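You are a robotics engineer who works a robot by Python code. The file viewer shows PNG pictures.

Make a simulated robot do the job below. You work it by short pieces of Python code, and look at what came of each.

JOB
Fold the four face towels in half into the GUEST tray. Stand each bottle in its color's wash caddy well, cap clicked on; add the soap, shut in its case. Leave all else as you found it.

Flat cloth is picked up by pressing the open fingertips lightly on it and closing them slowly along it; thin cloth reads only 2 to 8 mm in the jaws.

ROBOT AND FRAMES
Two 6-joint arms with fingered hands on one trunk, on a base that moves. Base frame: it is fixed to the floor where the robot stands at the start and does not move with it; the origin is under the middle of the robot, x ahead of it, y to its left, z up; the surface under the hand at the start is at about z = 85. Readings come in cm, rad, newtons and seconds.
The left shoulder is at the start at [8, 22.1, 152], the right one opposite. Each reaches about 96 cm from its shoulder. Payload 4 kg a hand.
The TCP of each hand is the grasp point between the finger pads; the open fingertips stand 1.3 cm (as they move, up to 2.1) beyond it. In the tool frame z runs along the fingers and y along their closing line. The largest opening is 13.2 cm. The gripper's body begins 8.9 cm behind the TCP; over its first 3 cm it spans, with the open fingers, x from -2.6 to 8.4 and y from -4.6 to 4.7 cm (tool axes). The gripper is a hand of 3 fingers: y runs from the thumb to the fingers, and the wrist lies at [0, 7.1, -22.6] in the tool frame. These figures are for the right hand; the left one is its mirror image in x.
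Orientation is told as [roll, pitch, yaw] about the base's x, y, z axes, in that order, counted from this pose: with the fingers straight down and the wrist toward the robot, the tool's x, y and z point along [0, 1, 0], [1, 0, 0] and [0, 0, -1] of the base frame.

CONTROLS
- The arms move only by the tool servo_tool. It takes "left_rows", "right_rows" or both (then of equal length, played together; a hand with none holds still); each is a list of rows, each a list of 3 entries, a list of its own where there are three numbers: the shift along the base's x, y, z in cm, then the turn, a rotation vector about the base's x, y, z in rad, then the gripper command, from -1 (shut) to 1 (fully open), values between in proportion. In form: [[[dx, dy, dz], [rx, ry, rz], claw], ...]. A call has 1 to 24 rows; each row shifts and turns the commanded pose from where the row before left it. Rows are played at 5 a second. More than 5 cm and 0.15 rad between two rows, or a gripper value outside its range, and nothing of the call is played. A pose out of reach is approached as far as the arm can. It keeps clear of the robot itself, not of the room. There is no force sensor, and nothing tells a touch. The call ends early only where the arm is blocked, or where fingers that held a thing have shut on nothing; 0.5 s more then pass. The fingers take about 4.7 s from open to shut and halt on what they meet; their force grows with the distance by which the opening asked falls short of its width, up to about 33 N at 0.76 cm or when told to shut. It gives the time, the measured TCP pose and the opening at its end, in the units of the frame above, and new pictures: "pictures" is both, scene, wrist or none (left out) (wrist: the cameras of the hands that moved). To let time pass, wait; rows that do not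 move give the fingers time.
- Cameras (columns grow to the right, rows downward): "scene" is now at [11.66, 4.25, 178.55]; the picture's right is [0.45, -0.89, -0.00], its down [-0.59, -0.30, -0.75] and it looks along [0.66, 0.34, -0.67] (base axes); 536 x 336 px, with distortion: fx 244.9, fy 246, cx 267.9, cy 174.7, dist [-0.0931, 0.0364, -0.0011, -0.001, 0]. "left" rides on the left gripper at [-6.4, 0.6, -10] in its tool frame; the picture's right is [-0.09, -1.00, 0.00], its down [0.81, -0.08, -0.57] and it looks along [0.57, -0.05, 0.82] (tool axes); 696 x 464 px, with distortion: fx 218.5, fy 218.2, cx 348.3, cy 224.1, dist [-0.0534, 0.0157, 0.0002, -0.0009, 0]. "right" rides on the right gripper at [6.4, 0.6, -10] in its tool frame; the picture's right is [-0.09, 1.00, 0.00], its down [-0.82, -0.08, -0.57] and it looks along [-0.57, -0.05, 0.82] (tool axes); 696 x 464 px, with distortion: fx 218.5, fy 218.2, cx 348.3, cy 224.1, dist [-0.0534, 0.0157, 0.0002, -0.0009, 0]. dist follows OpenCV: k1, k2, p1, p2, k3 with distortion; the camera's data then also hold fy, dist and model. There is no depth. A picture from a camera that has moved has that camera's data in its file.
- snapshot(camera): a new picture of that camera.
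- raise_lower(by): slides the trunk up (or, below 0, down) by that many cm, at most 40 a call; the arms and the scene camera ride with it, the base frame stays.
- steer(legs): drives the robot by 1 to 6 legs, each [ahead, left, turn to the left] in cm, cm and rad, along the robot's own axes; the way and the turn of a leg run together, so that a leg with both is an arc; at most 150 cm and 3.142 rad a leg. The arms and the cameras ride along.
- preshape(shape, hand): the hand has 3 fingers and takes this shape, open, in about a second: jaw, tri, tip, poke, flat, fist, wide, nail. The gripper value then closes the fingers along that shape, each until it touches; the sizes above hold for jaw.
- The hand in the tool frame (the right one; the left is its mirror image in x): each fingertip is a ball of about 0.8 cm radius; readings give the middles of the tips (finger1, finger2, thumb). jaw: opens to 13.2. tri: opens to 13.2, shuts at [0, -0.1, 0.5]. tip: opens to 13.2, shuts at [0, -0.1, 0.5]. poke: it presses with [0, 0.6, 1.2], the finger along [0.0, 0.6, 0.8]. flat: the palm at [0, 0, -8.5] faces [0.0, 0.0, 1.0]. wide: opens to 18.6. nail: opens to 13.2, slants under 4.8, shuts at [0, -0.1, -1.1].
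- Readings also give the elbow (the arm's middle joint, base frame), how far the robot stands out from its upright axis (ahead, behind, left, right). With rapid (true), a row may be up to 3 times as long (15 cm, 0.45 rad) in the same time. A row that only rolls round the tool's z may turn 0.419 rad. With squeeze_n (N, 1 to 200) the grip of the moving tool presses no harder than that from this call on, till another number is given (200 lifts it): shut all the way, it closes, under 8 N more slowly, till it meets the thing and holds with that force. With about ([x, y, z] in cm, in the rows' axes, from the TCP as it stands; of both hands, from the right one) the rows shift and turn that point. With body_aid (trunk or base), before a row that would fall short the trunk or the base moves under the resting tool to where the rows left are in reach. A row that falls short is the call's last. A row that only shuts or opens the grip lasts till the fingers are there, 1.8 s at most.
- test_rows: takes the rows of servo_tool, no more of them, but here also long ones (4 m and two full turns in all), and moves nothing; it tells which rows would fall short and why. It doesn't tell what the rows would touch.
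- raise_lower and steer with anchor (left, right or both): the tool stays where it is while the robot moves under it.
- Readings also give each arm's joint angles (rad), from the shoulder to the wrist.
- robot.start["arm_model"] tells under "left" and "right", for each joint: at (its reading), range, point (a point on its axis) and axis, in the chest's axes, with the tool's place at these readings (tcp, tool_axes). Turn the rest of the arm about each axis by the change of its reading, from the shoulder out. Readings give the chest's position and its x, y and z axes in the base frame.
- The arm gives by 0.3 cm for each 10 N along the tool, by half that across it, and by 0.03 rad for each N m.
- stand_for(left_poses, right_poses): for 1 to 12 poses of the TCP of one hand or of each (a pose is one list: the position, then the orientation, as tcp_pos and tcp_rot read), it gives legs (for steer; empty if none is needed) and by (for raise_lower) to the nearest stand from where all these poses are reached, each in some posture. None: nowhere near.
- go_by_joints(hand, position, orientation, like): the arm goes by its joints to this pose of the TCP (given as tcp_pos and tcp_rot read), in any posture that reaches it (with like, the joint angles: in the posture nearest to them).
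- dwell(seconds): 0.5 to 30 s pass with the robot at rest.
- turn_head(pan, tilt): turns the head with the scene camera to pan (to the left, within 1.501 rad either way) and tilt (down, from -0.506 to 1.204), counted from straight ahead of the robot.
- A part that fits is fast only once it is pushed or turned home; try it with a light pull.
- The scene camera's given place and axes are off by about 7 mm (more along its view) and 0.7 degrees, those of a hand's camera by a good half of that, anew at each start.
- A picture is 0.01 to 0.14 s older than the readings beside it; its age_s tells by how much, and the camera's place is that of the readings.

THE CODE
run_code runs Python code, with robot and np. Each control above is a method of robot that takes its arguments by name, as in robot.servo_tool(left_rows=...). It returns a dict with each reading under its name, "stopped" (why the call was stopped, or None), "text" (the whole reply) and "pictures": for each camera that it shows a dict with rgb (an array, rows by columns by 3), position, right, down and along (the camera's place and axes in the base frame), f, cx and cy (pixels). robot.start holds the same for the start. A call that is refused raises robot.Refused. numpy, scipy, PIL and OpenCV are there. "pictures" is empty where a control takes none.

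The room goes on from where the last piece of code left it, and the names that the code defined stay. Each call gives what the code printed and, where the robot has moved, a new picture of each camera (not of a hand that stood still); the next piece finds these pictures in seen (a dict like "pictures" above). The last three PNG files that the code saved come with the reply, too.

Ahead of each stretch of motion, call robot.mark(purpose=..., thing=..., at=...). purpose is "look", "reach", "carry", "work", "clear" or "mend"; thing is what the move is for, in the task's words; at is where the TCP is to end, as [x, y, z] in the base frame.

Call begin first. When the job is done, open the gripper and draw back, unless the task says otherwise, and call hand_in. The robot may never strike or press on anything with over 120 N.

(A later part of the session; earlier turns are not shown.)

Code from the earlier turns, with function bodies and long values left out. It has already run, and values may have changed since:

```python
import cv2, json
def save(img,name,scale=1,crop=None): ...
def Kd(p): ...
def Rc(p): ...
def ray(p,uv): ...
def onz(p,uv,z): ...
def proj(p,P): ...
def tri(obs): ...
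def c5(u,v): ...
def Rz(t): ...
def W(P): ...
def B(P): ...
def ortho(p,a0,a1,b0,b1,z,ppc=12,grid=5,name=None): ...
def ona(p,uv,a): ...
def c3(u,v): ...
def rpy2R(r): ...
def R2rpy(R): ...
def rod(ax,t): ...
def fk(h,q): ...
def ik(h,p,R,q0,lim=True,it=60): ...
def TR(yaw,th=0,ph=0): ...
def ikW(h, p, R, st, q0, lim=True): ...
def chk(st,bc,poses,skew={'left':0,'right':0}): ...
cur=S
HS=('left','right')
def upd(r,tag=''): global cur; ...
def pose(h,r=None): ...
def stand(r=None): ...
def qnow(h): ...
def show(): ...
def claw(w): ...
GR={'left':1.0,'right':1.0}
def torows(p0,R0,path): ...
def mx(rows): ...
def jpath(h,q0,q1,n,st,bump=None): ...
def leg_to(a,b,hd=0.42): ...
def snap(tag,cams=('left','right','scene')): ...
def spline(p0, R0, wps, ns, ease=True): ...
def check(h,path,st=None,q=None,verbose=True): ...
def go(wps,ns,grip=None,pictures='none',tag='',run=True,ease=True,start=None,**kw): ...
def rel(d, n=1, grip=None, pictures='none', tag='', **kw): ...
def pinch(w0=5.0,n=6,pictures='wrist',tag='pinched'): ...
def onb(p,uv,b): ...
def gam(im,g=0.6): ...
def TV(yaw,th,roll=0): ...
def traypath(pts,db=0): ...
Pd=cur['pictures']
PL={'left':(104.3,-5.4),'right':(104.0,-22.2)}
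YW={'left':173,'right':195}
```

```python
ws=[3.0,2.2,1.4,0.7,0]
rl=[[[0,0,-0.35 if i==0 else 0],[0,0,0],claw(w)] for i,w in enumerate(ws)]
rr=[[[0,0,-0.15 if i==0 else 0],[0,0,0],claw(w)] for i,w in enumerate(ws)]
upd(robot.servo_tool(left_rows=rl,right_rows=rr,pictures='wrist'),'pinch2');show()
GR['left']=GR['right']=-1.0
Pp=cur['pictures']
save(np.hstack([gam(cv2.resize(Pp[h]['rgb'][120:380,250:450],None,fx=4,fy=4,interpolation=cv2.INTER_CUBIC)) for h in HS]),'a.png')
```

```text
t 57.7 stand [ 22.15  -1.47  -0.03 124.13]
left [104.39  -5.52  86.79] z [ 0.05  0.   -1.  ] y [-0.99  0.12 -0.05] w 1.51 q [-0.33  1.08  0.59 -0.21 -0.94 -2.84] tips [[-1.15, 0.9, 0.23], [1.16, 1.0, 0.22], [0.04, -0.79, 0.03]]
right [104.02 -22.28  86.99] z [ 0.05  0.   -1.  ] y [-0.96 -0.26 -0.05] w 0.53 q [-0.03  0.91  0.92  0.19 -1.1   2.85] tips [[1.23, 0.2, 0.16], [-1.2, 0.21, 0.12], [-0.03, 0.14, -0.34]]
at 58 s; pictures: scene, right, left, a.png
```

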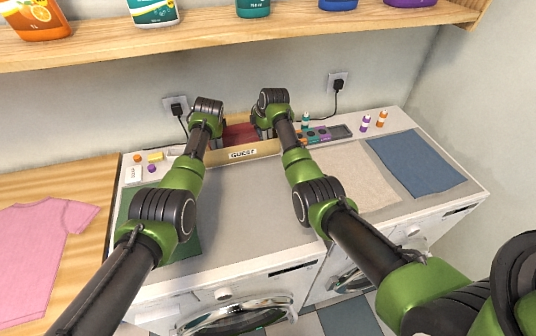

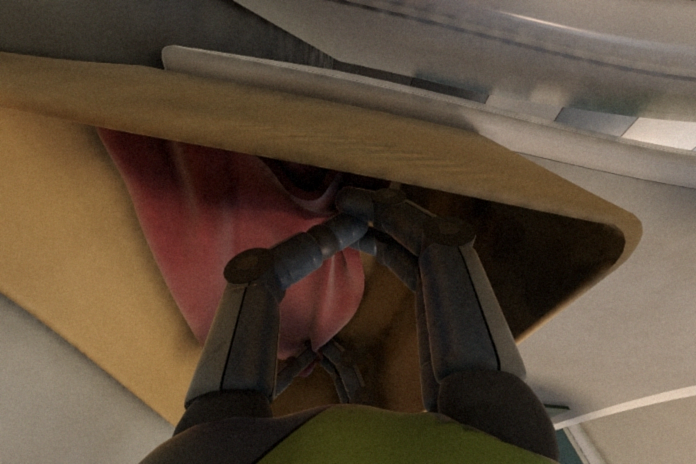

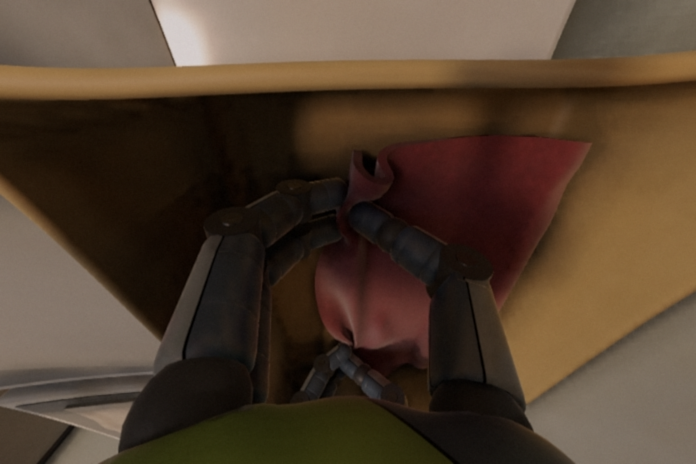

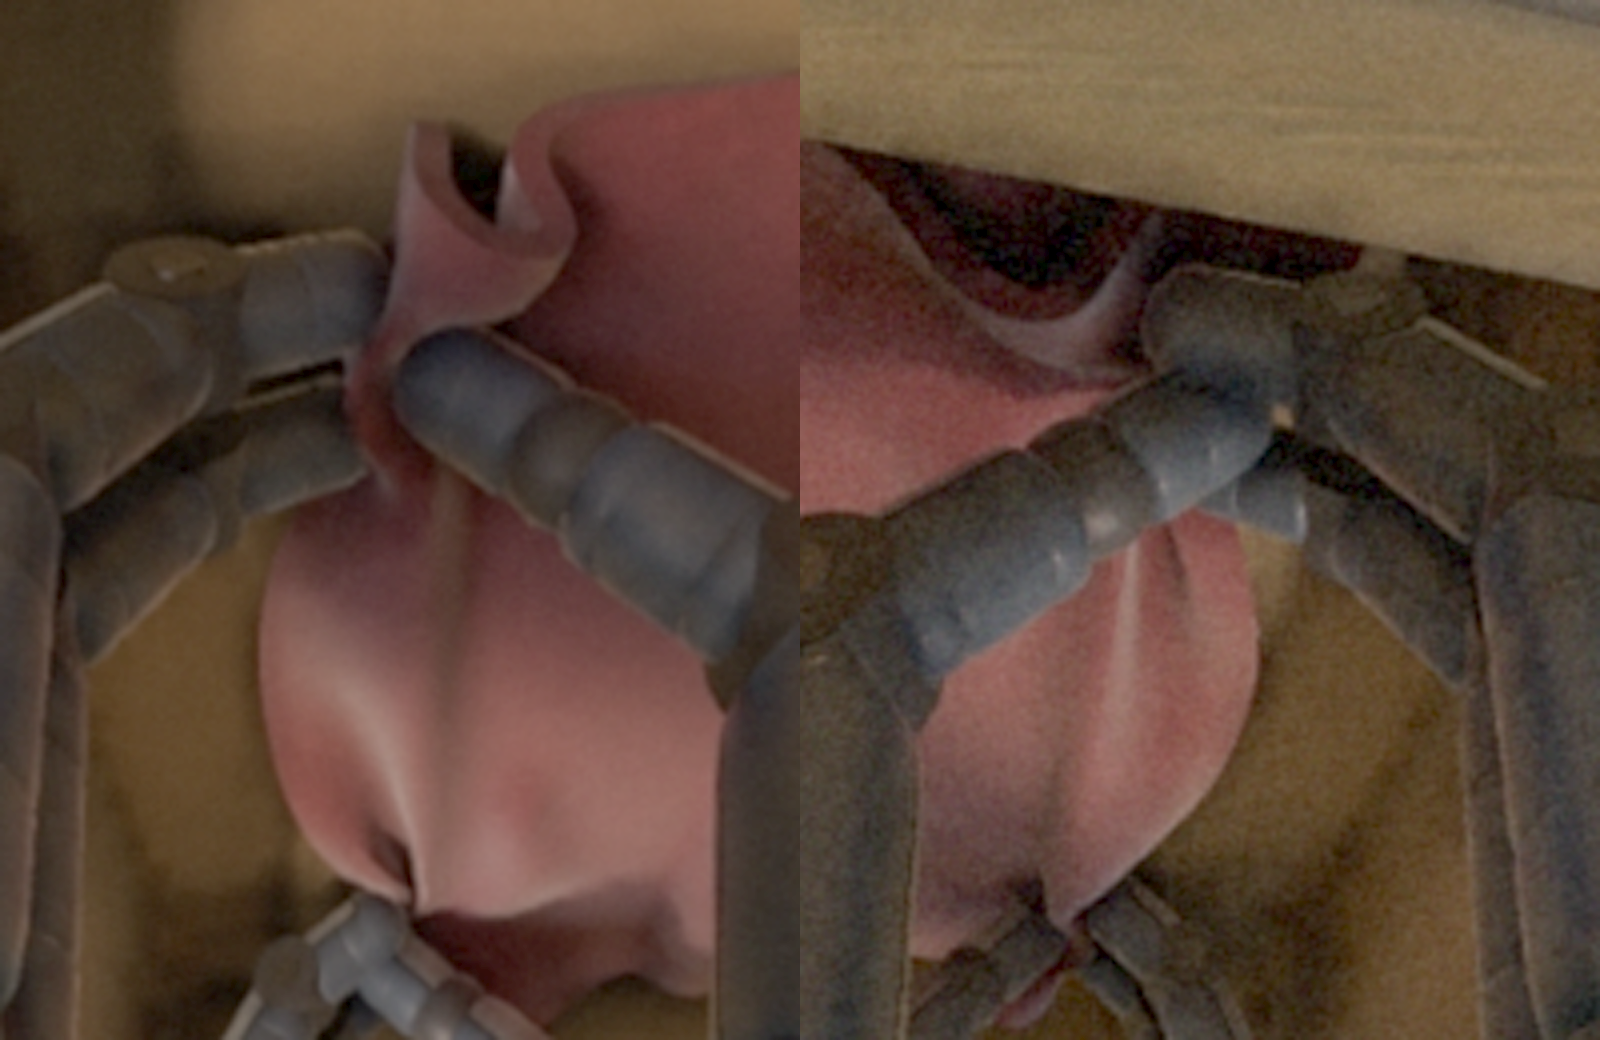

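```python
go({h:[((PL[h][0]-0.5,PL[h][1],92),TR(YW[h],5)),((PL[h][0]-2.5,PL[h][1],96),TR(YW[h],6))] for h in HS},[4,3],pictures='both',tag='lift2');show()
Pp=cur['pictures']
save(np.hstack([gam(cv2.resize(Pp[h]['rgb'][100:380,250:450],None,fx=4,fy=4,interpolation=cv2.INTER_CUBIC)) for h in HS]),'a.png')
```

```text
left ik err 0.00 margins [1.51 1.06 0.52 2.65 0.77 0.11] shelf-wrist 9.3 forearm-counter 22.2 max dq 0.09
right ik err 0.00 margins [1.84 1.25 0.89 2.67 0.66 0.11] shelf-wrist 9.2 forearm-counter 18.5 max dq 0.08
STOPPED: stopped in row 6 (right hand): the held thing left the tool; the commanded pose is now the measured one
t 59.3 stand [ 22.15  -1.47  -0.03 124.13]
left [102.6   -5.31  94.35] z [ 0.09 -0.   -1.  ] y [-0.99  0.12 -0.09] w 1.43 q [-0.34  1.    0.96 -0.2  -1.19 -2.89] tips [[-1.15, 0.9, 0.23], [1.16, 1.0, 0.22], [0.04, -0.79, 0.03]]
right [102.44 -22.15  94.4 ] z [ 0.1  -0.   -0.99] y [-0.96 -0.26 -0.1 ] w 0.0 q [-0.04  0.89  1.19  0.17 -1.29  2.89] tips [[1.17, 0.26, 0.44], [-1.2, 0.31, 0.5], [0.01, -0.19, 0.11]]
at 60 s; pictures: scene, right, left, a.png
```

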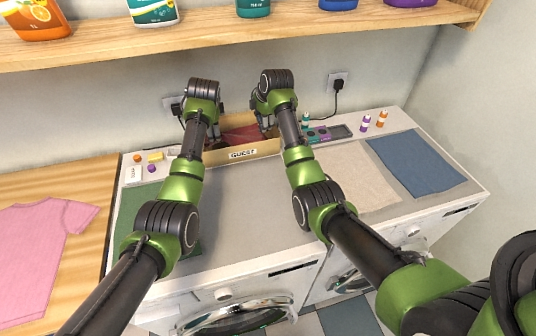

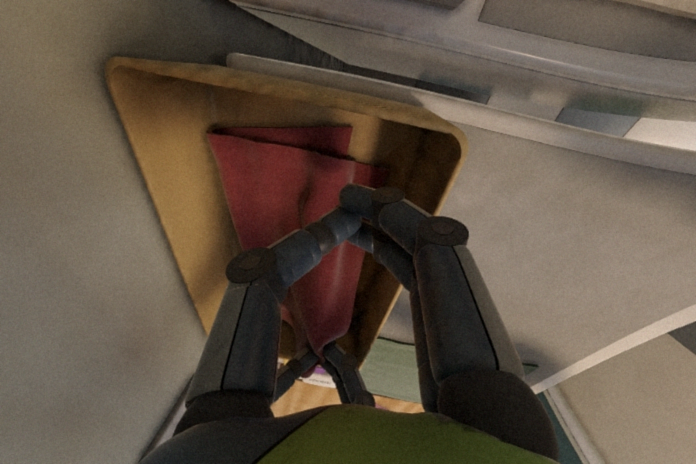

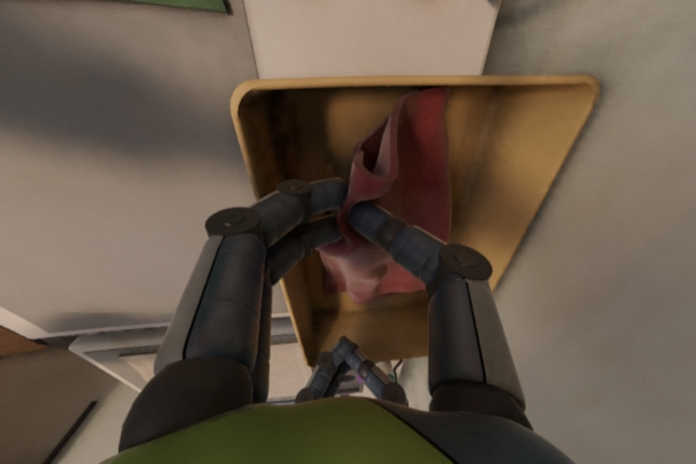

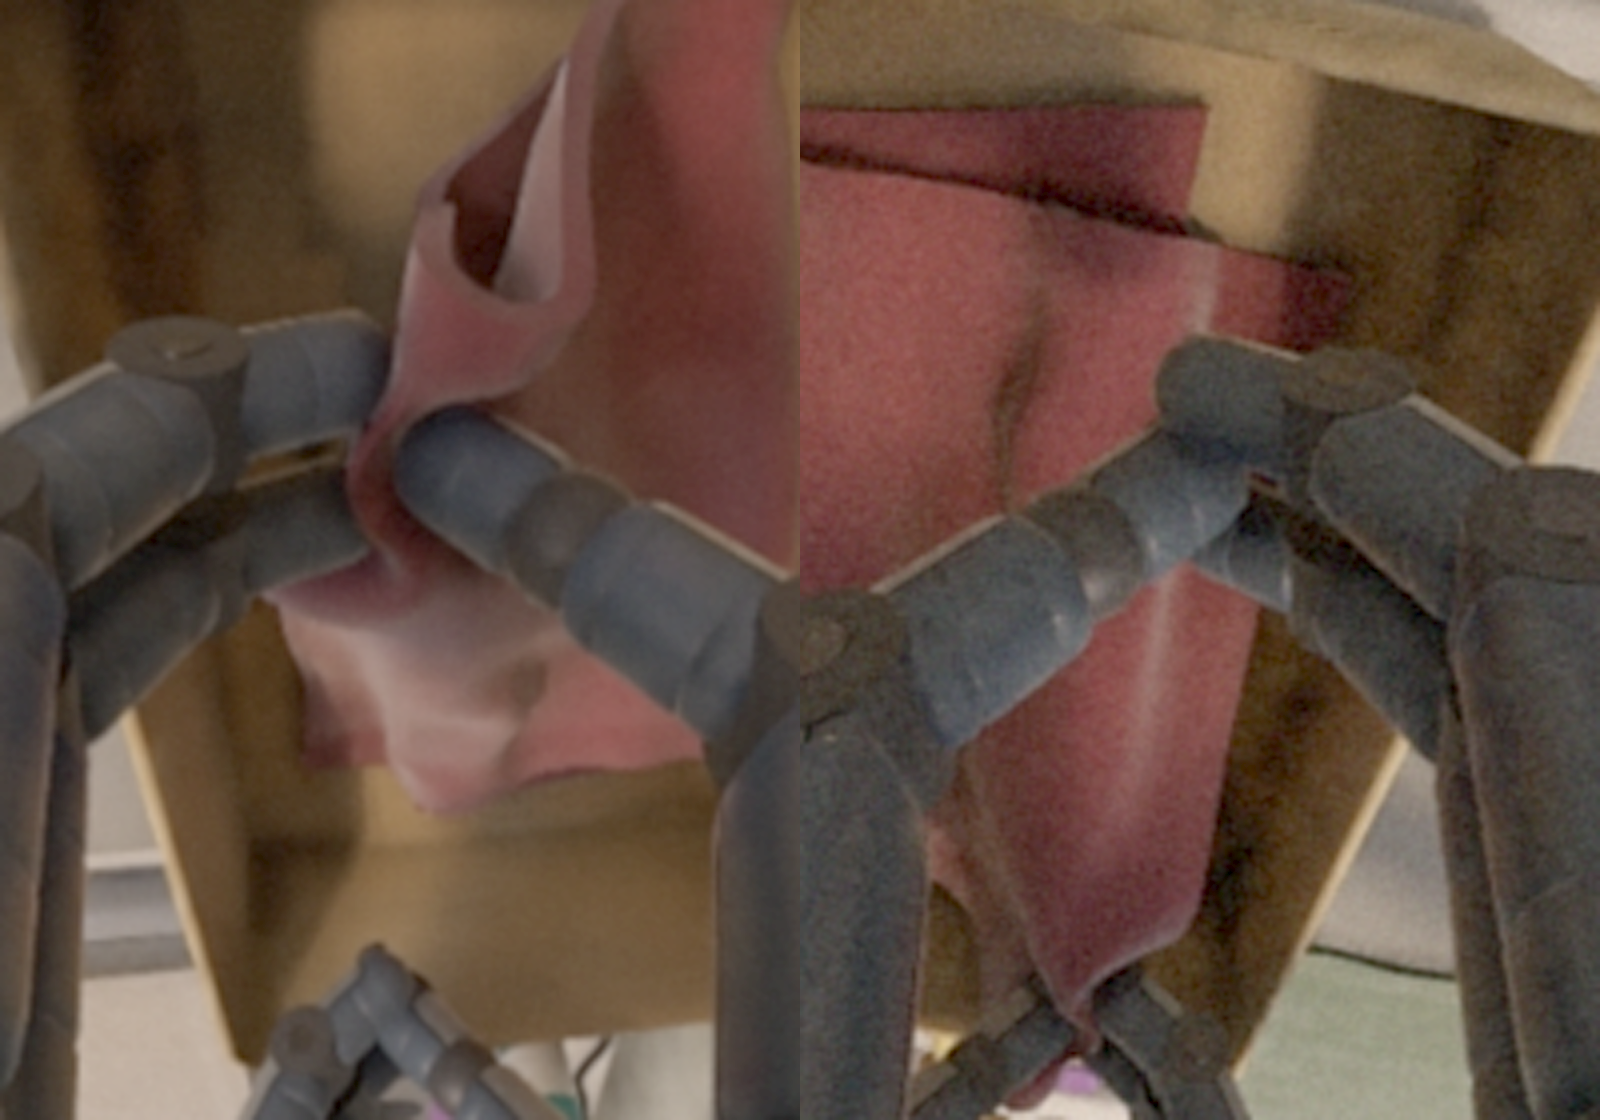

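```python
a=np.hstack([gam(ortho(Pp[h],94,118,-30,4,86.0,24,5)) for h in HS]);save(a,'a.png')
```

```text
at 60 s; pictures: a.png
```

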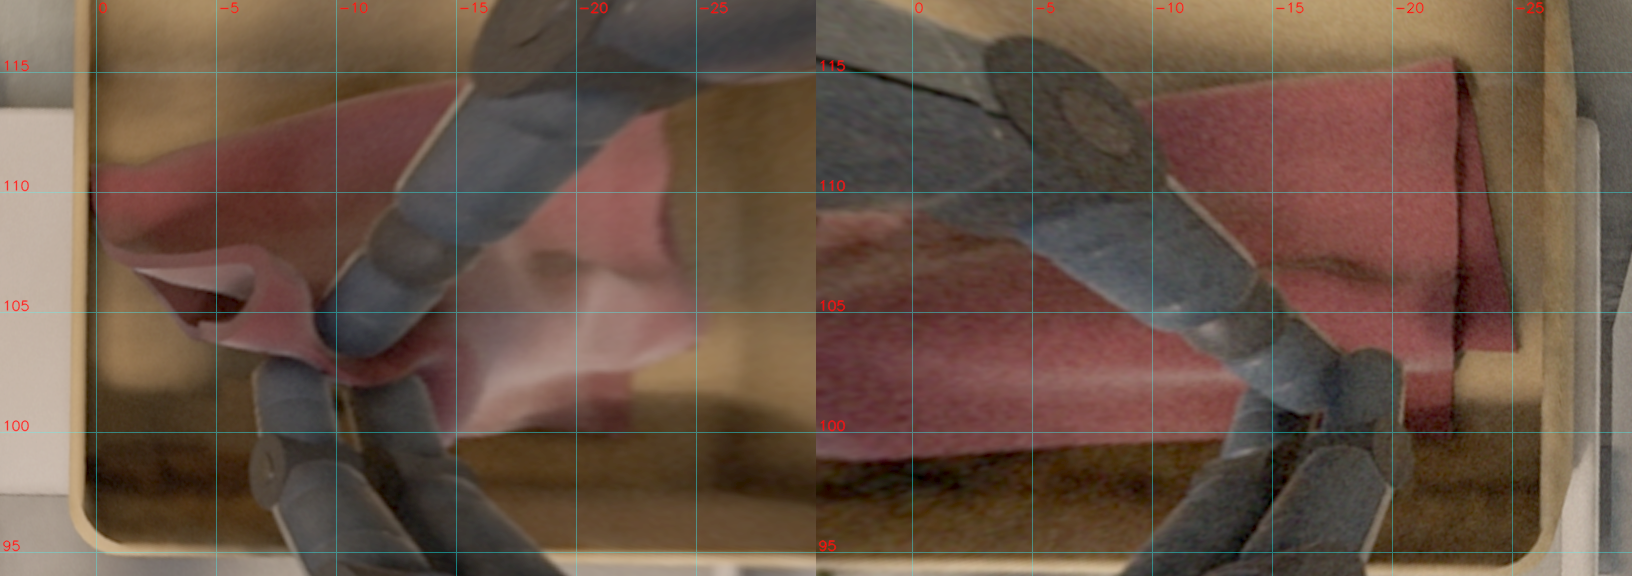

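```python
GR['left']=-1.0
go({'right':[((104.2,-19.3,91.5),TR(195,1)),((104.2,-19.3,86.85),TR(195,0.5))]},[7,5],grip={'right':claw(4.2)},pictures='wrist',tag='touch3');show()
Pt=cur['pictures']['right']
rr=[[[0,0,0],[0,0,0],claw(w)] for w in (3.4,2.6,1.8,1.0,0)]
upd(robot.servo_tool(right_rows=rr,pictures='wrist'),'pinch3');show();GR['right']=-1.0
save(np.hstack([gam(cv2.resize(p['rgb'][100:380,250:450],None,fx=4,fy=4,interpolation=cv2.INTER_CUBIC)) for p in (Pt,cur['pictures']['right'])]),'a.png')
```

```text
right ik err 0.01 margins [1.8  1.17 0.77 2.69 0.72 0.09] shelf-wrist 10.9 forearm-counter 18.9 max dq 0.06
t 62.3 stand [ 22.15  -1.47  -0.03 124.14]
left [102.59  -5.28  94.38] z [ 0.09 -0.   -1.  ] y [-0.99  0.12 -0.09] w 1.43 q [-0.34  1.    0.96 -0.2  -1.19 -2.89] tips [[-1.15, 0.9, 0.23], [1.16, 1.0, 0.22], [0.04, -0.79, 0.03]]
right [104.23 -19.21  87.22] z [ 0.01 -0.   -1.  ] y [-0.97 -0.26 -0.01] w 4.14 q [-0.08  0.97  0.82  0.15 -1.1   2.9 ] tips [[1.22, 2.91, 0.64], [-1.17, 2.87, 0.63], [0.02, -2.98, 0.47]]
t 64.6 stand [ 22.15  -1.47  -0.03 124.13]
left [102.63  -5.29  94.34] z [ 0.09 -0.   -1.  ] y [-0.99  0.12 -0.09] w 1.43 q [-0.34  1.    0.96 -0.2  -1.19 -2.89] tips [[-1.15, 0.9, 0.23], [1.16, 1.0, 0.22], [0.04, -0.79, 0.03]]
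right [104.22 -19.26  86.94] z [ 0.01 -0.   -1.  ] y [-0.97 -0.26 -0.01] w 1.36 q [-0.08  0.97  0.82  0.16 -1.1   2.9 ] tips [[1.17, 0.9, 0.28], [-1.19, 0.82, 0.34], [0.01, -0.88, -0.06]]
at 65 s; pictures: scene, right, a.png
```

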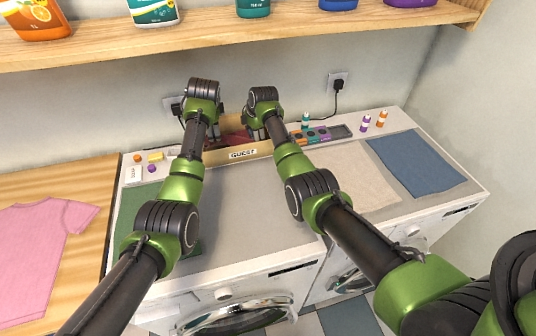

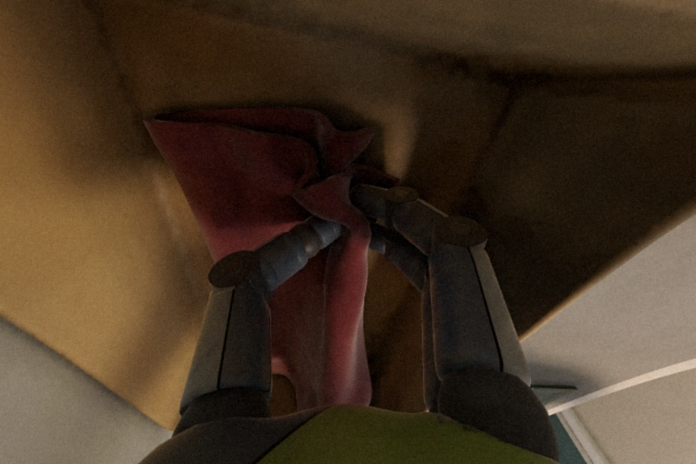

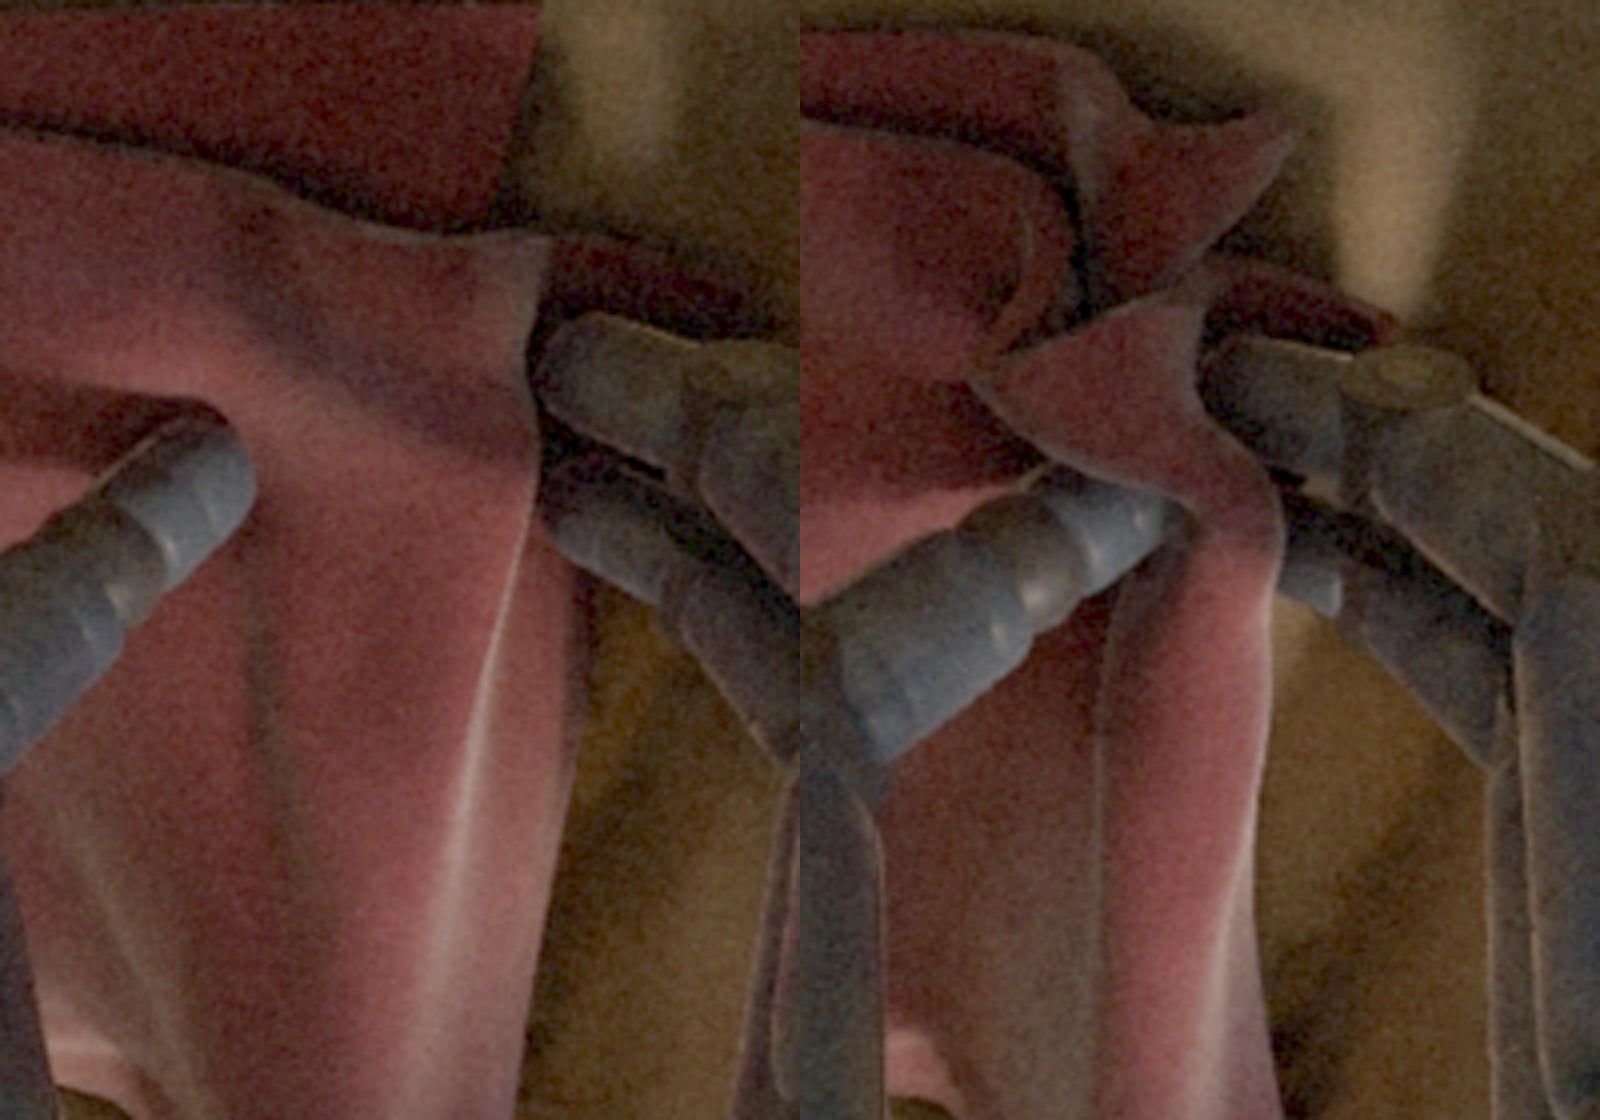

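```python
go({'left':[((102.0,-5.0,95.5),TR(173,6)),((94,-4.2,99),TR(173,6))],'right':[((102.5,-20.8,94.5),TR(195,4)),((94,-21.0,99),TR(195,6))]},[6,6],pictures='both',tag='lift3');show()
Pp=cur['pictures']
save(np.hstack([gam(cv2.resize(Pp[h]['rgb'][60:380,230:470],None,fx=3.4,fy=3.4,interpolation=cv2.INTER_CUBIC)) for h in HS]),'a.png')
```

```text
left ik err 0.01 margins [1.48 1.14 0.88 2.64 0.5  0.08] shelf-wrist 8.5 forearm-counter 16.7 max dq 0.11
right ik err 0.00 margins [1.8  1.19 0.79 2.7  0.43 0.05] shelf-wrist 8.2 forearm-counter 14.5 max dq 0.11
t 67.5 stand [ 22.15  -1.47  -0.03 124.13]
left [93.91 -4.34 99.07] z [ 0.1  -0.   -0.99] y [-0.99  0.12 -0.1 ] w 1.43 q [-0.38  0.81  1.48 -0.21 -1.51 -2.93] tips [[-1.15, 0.9, 0.23], [1.16, 1.0, 0.22], [0.04, -0.79, 0.03]]
right [ 93.96 -20.83  98.9 ] z [ 0.1  -0.   -0.99] y [-0.96 -0.26 -0.1 ] w 1.36 q [-0.06  0.74  1.62  0.15 -1.58  2.96] tips [[1.15, 0.84, 0.28], [-1.23, 0.8, 0.2], [0.01, -0.88, -0.06]]
at 67 s; pictures: scene, right, left, a.png
```

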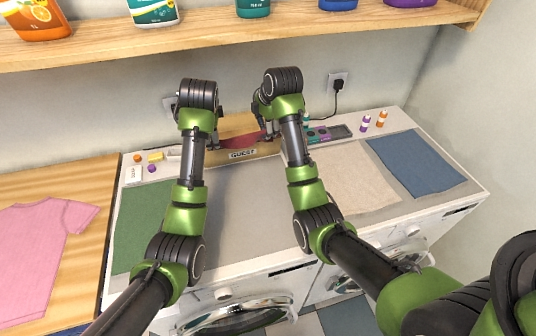

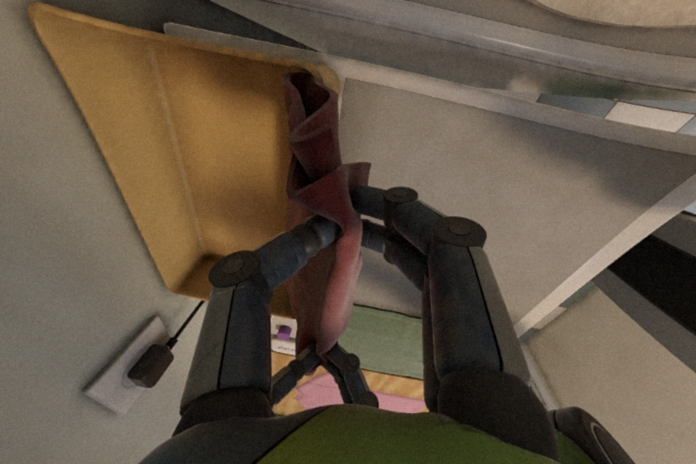

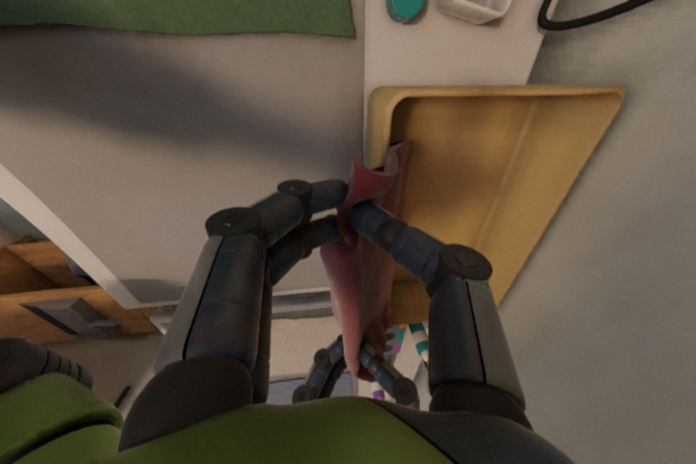

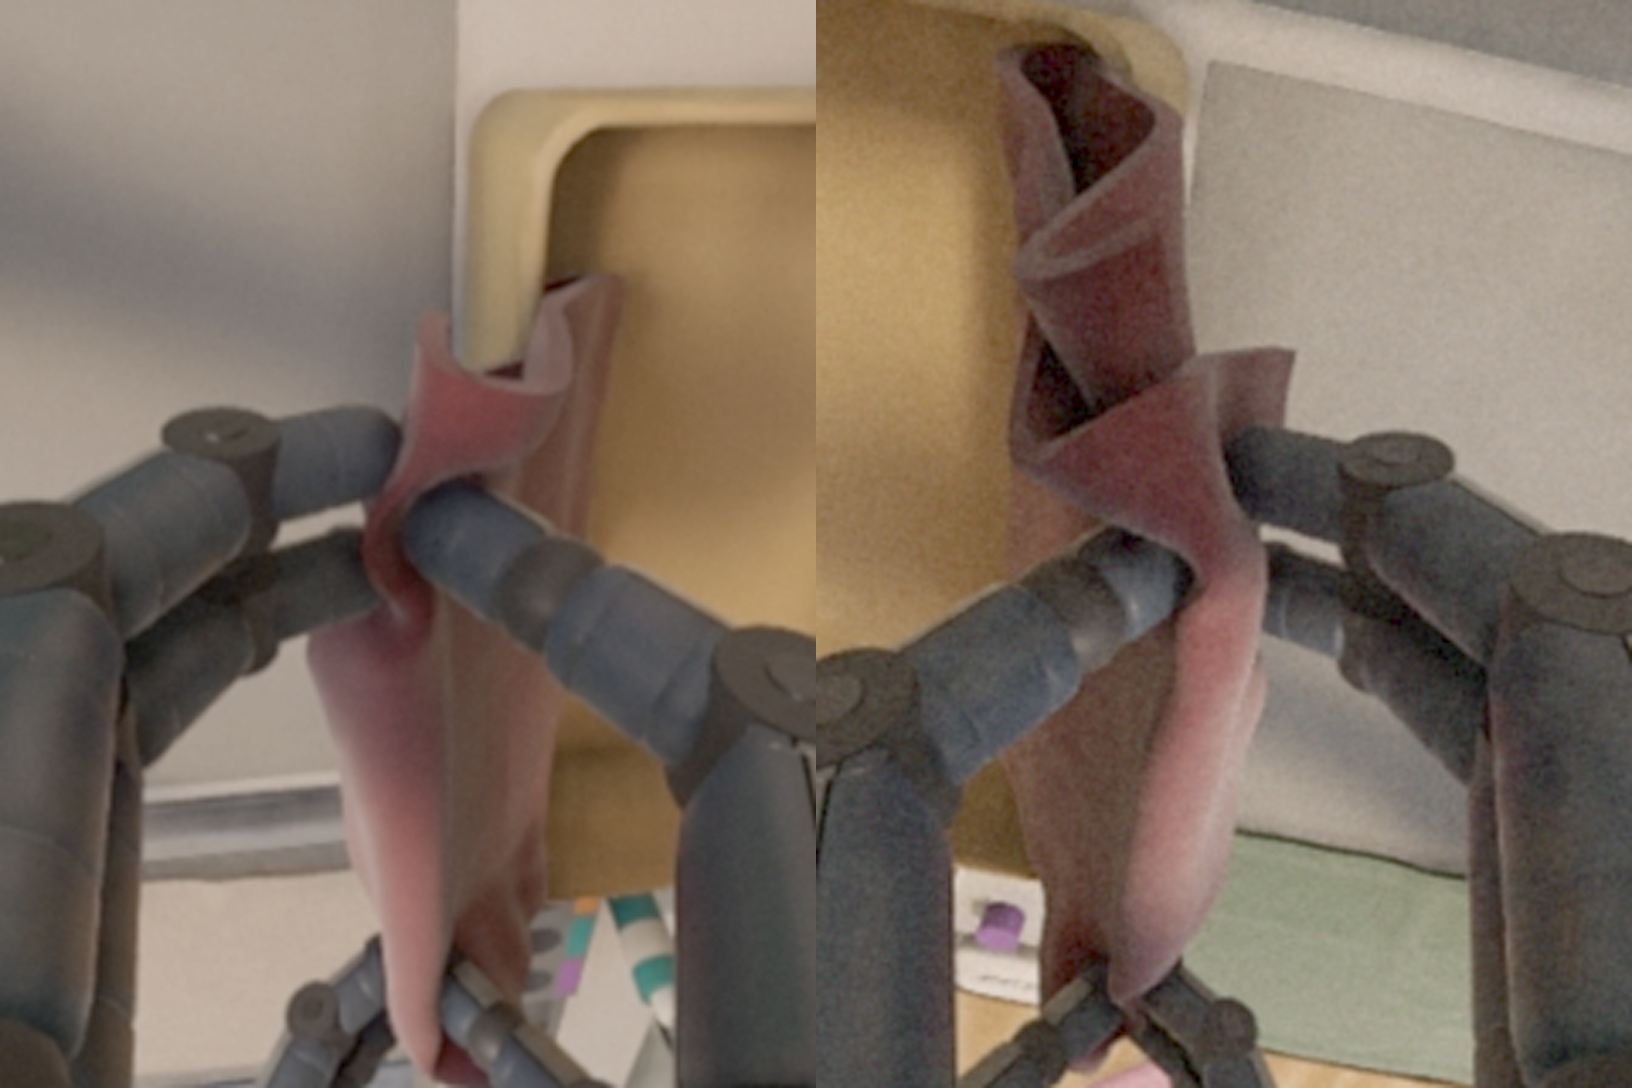

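```python
go({'left':[((86,-3.6,101),TR(173,8)),((80,-3.4,101),TR(173,8))],'right':[((86,-21.0,101),TR(196,8)),((80,-20.8,101),TR(197,8))]},[4,4],pictures='both',tag='lift4');show()
Pp=cur['pictures']
save(np.hstack([gam(cv2.resize(Pp[h]['rgb'][40:380,200:500],None,fx=2.8,fy=2.8,interpolation=cv2.INTER_CUBIC)) for h in HS]),'a.png')
save(Pp['scene']['rgb'],'b.png',8,(180,100,340,220))
```

```text
left ik err 0.00 margins [1.36 1.35 0.56 2.54 0.2  0.06] shelf-wrist 10.4 forearm-counter 11.1 max dq 0.11
right ik err 0.00 margins [1.82 1.43 0.4  2.68 0.13 0.02] shelf-wrist 10.1 forearm-counter 9.6 max dq 0.11
t 69.6 stand [ 22.15  -1.47  -0.03 124.13]
left [ 79.92  -3.57 100.97] z [ 0.14 -0.   -0.99] y [-0.98  0.12 -0.14] w 1.39 q [-0.5   0.58  2.02 -0.32 -1.8  -2.94] tips [[-1.15, 0.86, 0.3], [1.16, 1.0, 0.22], [0.04, -0.79, 0.03]]
right [ 79.94 -20.63 100.98] z [ 0.14  0.   -0.99] y [-0.94 -0.3  -0.14] w 1.34 q [-0.07  0.52  2.17  0.18 -1.86  2.98] tips [[1.22, 0.79, 0.14], [-1.23, 0.8, 0.2], [0.01, -0.88, -0.06]]
at 70 s; pictures: scene, right, left, a.png, b.png
```

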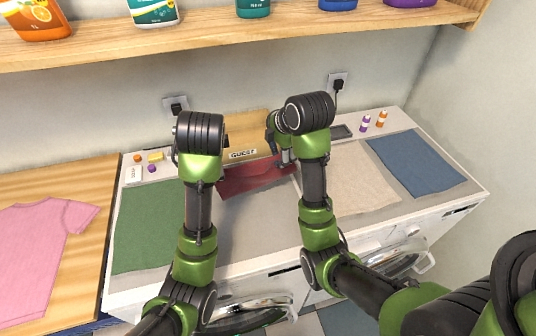

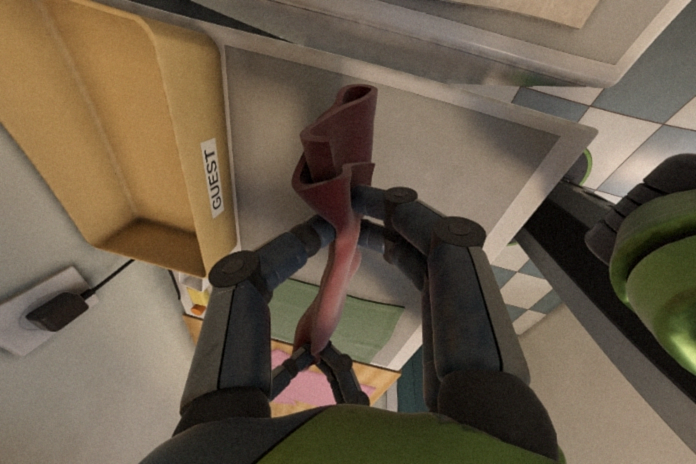

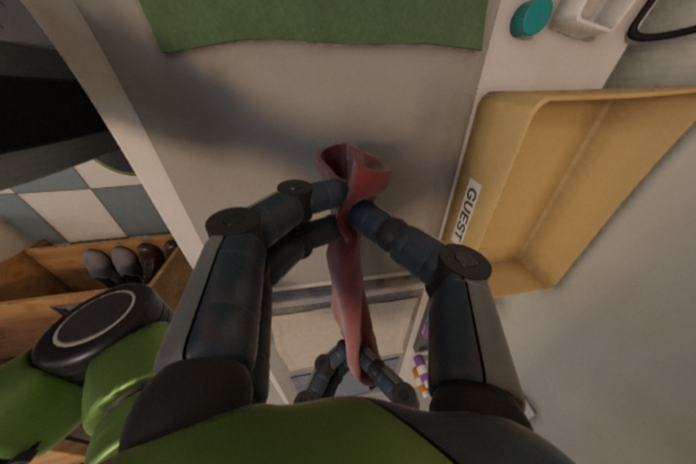

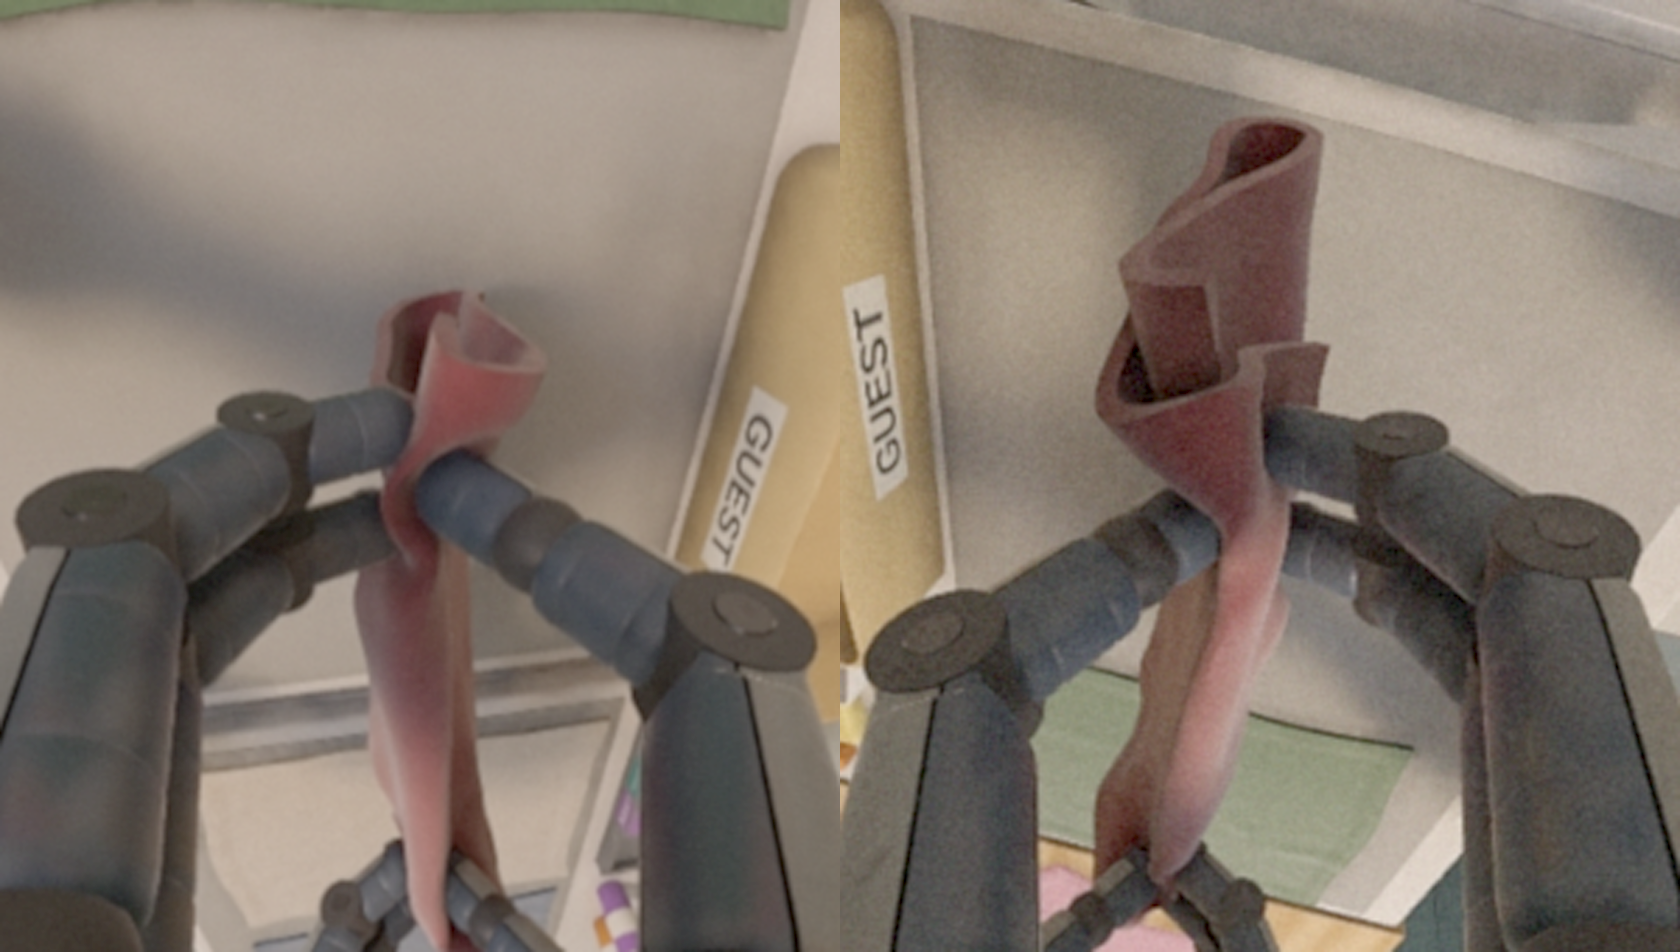

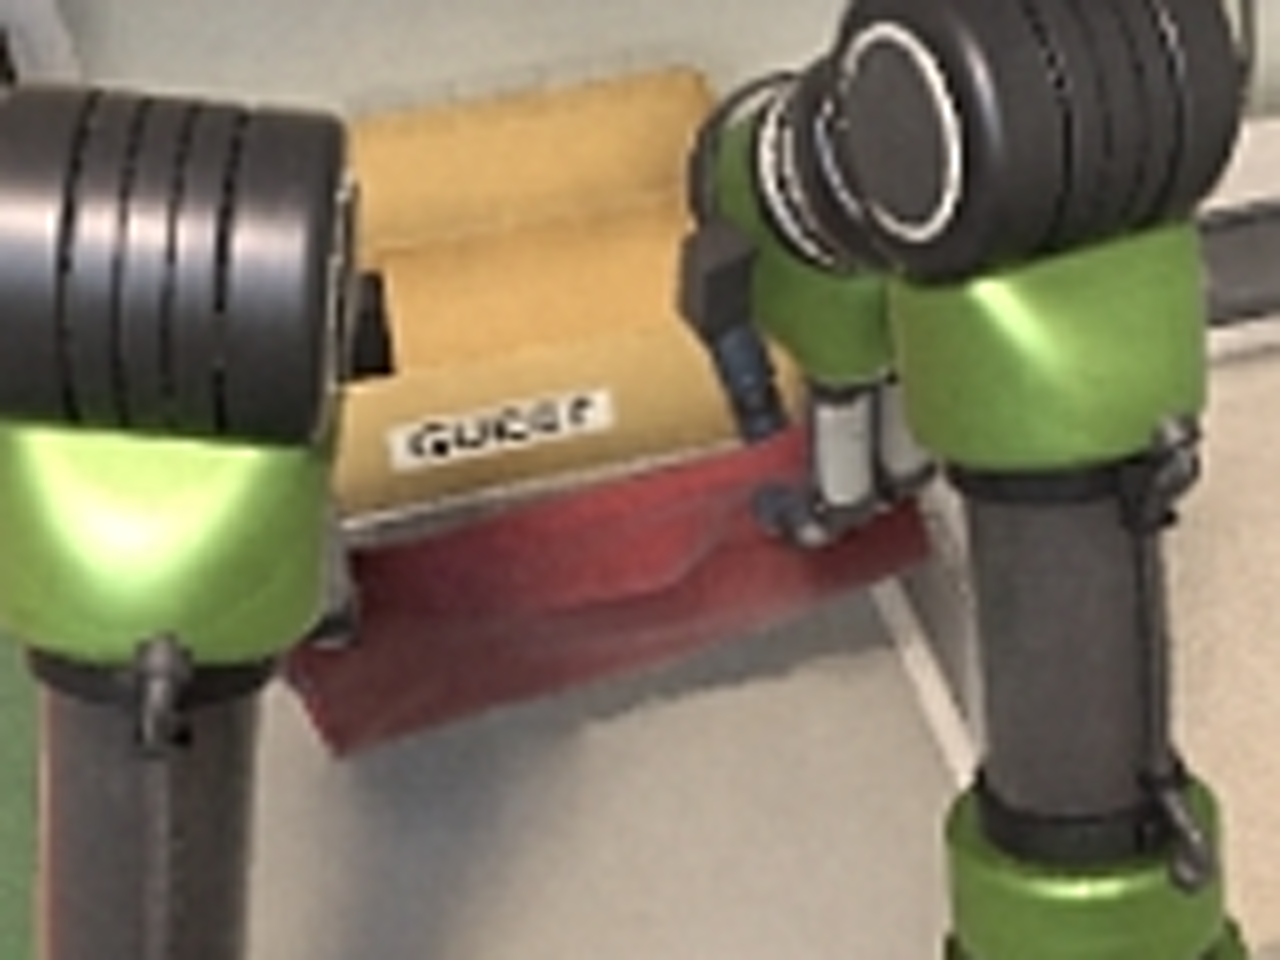

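```python
TB={'left':-3.7,'right':-20.75};TT={'left':(-8,2),'right':(4,12)}
go(traypath([(90,99.5,20),(98,97,28),(104,93.8,32),(108.2,90.8,35),(111.3,88.9,36)]),[5,4,4,4,5],pictures='both',tag='laid3');show()
Pd=cur['pictures']
a=np.hstack([gam(ortho(Pd[h],94,118,-30,4,85.9,24,5)) for h in HS]);save(a,'a.png')
```

```text
left ik err 0.01 margins [1.36 1.32 0.57 2.34 0.23 0.07] shelf-wrist 17.1 forearm-counter 11.0 max dq 0.10
right ik err 0.00 margins [1.82 1.41 0.41 2.45 0.16 0.03] shelf-wrist 17.0 forearm-counter 9.6 max dq 0.11
t 76.8 stand [ 22.15  -1.47  -0.03 124.13]
left [111.38  -3.71  88.9 ] z [ 0.58 -0.08 -0.81] y [-0.81  0.07 -0.59] w 1.26 q [-0.3   0.84  0.89 -0.52 -0.46 -2.59] tips [[-1.26, 0.81, 0.22], [1.17, 0.74, 0.24], [0.0, -0.91, 0.06]]
right [111.37 -20.66  88.89] z [ 0.58  0.04 -0.81] y [-0.78 -0.26 -0.57] w 1.32 q [-0.04  0.76  1.04  0.4  -0.52  2.62] tips [[1.2, 0.69, 0.1], [-1.13, 0.73, 0.24], [0.01, -1.03, 0.12]]
at 77 s; pictures: scene, right, left, a.png
```

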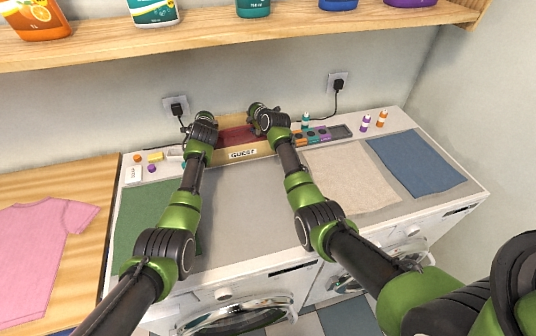

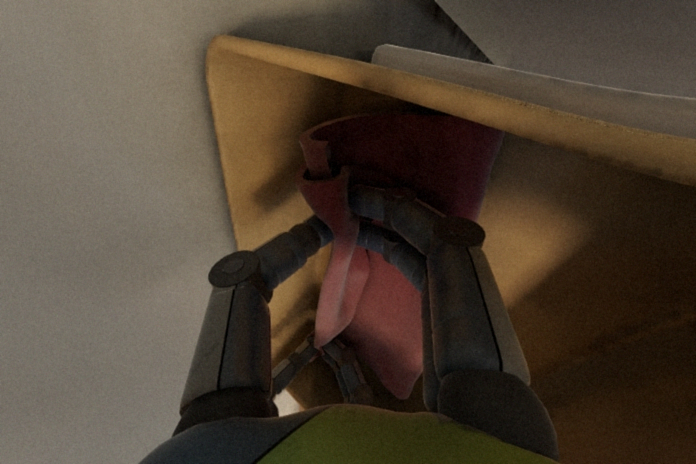

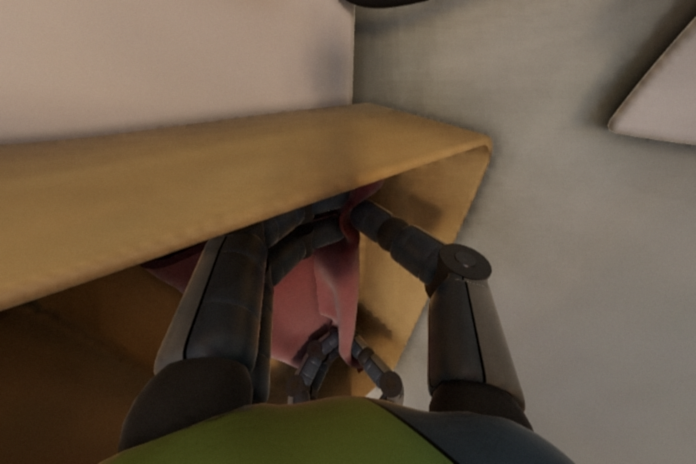

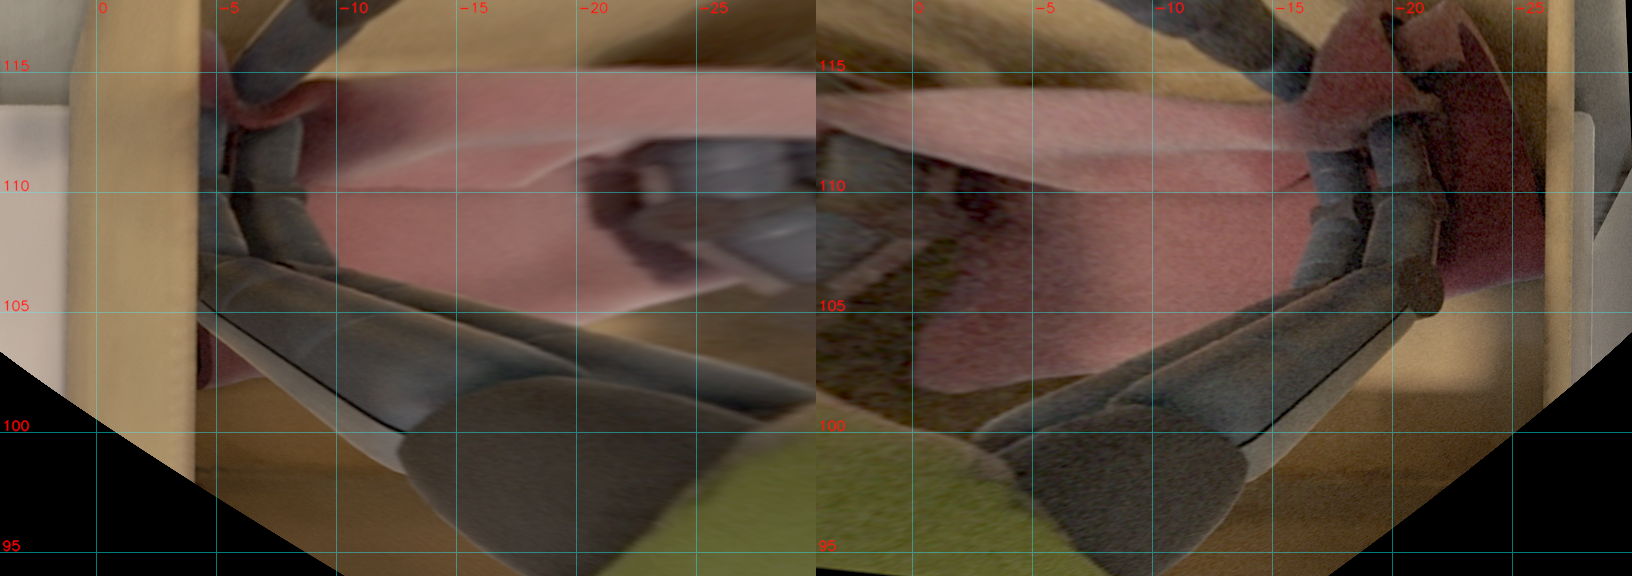

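```python
wl=[((112.3,-3.9,95),TV(-8,36,2)),((112.5,-3.9,99.4),TV(-8,36,2))]
wr=[((112.3,-20.5,93),TV(4,36,12)),((112.5,-20.5,95.8),TV(4,36,12))]
go({'left':wl,'right':wr},[4,4],pictures='both',tag='hang3');show()
Pp=cur['pictures']
save(np.hstack([gam(cv2.resize(Pp[h]['rgb'][40:380,200:500],None,fx=2.8,fy=2.8,interpolation=cv2.INTER_CUBIC)) for h in HS]),'a.png')
save(Pp['scene']['rgb'],'b.png',8,(160,70,320,190))
```

```text
left ik err 0.00 margins [1.56 1.21 0.83 2.35 1.37 0.24] shelf-wrist 13.5 forearm-counter 17.7 max dq 0.04
right ik err 0.01 margins [1.83 1.32 0.99 2.46 1.37 0.31] shelf-wrist 17.0 forearm-counter 15.0 max dq 0.02
t 79.0 stand [ 22.15  -1.47  -0.03 124.13]
left [112.48  -3.84  99.25] z [ 0.58 -0.08 -0.81] y [-0.81  0.08 -0.58] w 1.24 q [-0.3   0.94  1.   -0.36 -0.65 -2.77] tips [[-1.26, 0.81, 0.22], [1.13, 0.74, 0.3], [0.0, -0.91, 0.06]]
right [112.45 -20.51  95.88] z [ 0.59  0.04 -0.81] y [-0.78 -0.26 -0.58] w 1.34 q [-0.04  0.83  1.1   0.31 -0.64  2.72] tips [[1.2, 0.69, 0.1], [-1.13, 0.73, 0.24], [0.01, -1.03, 0.12]]
at 80 s; pictures: scene, right, left, a.png, b.png
```

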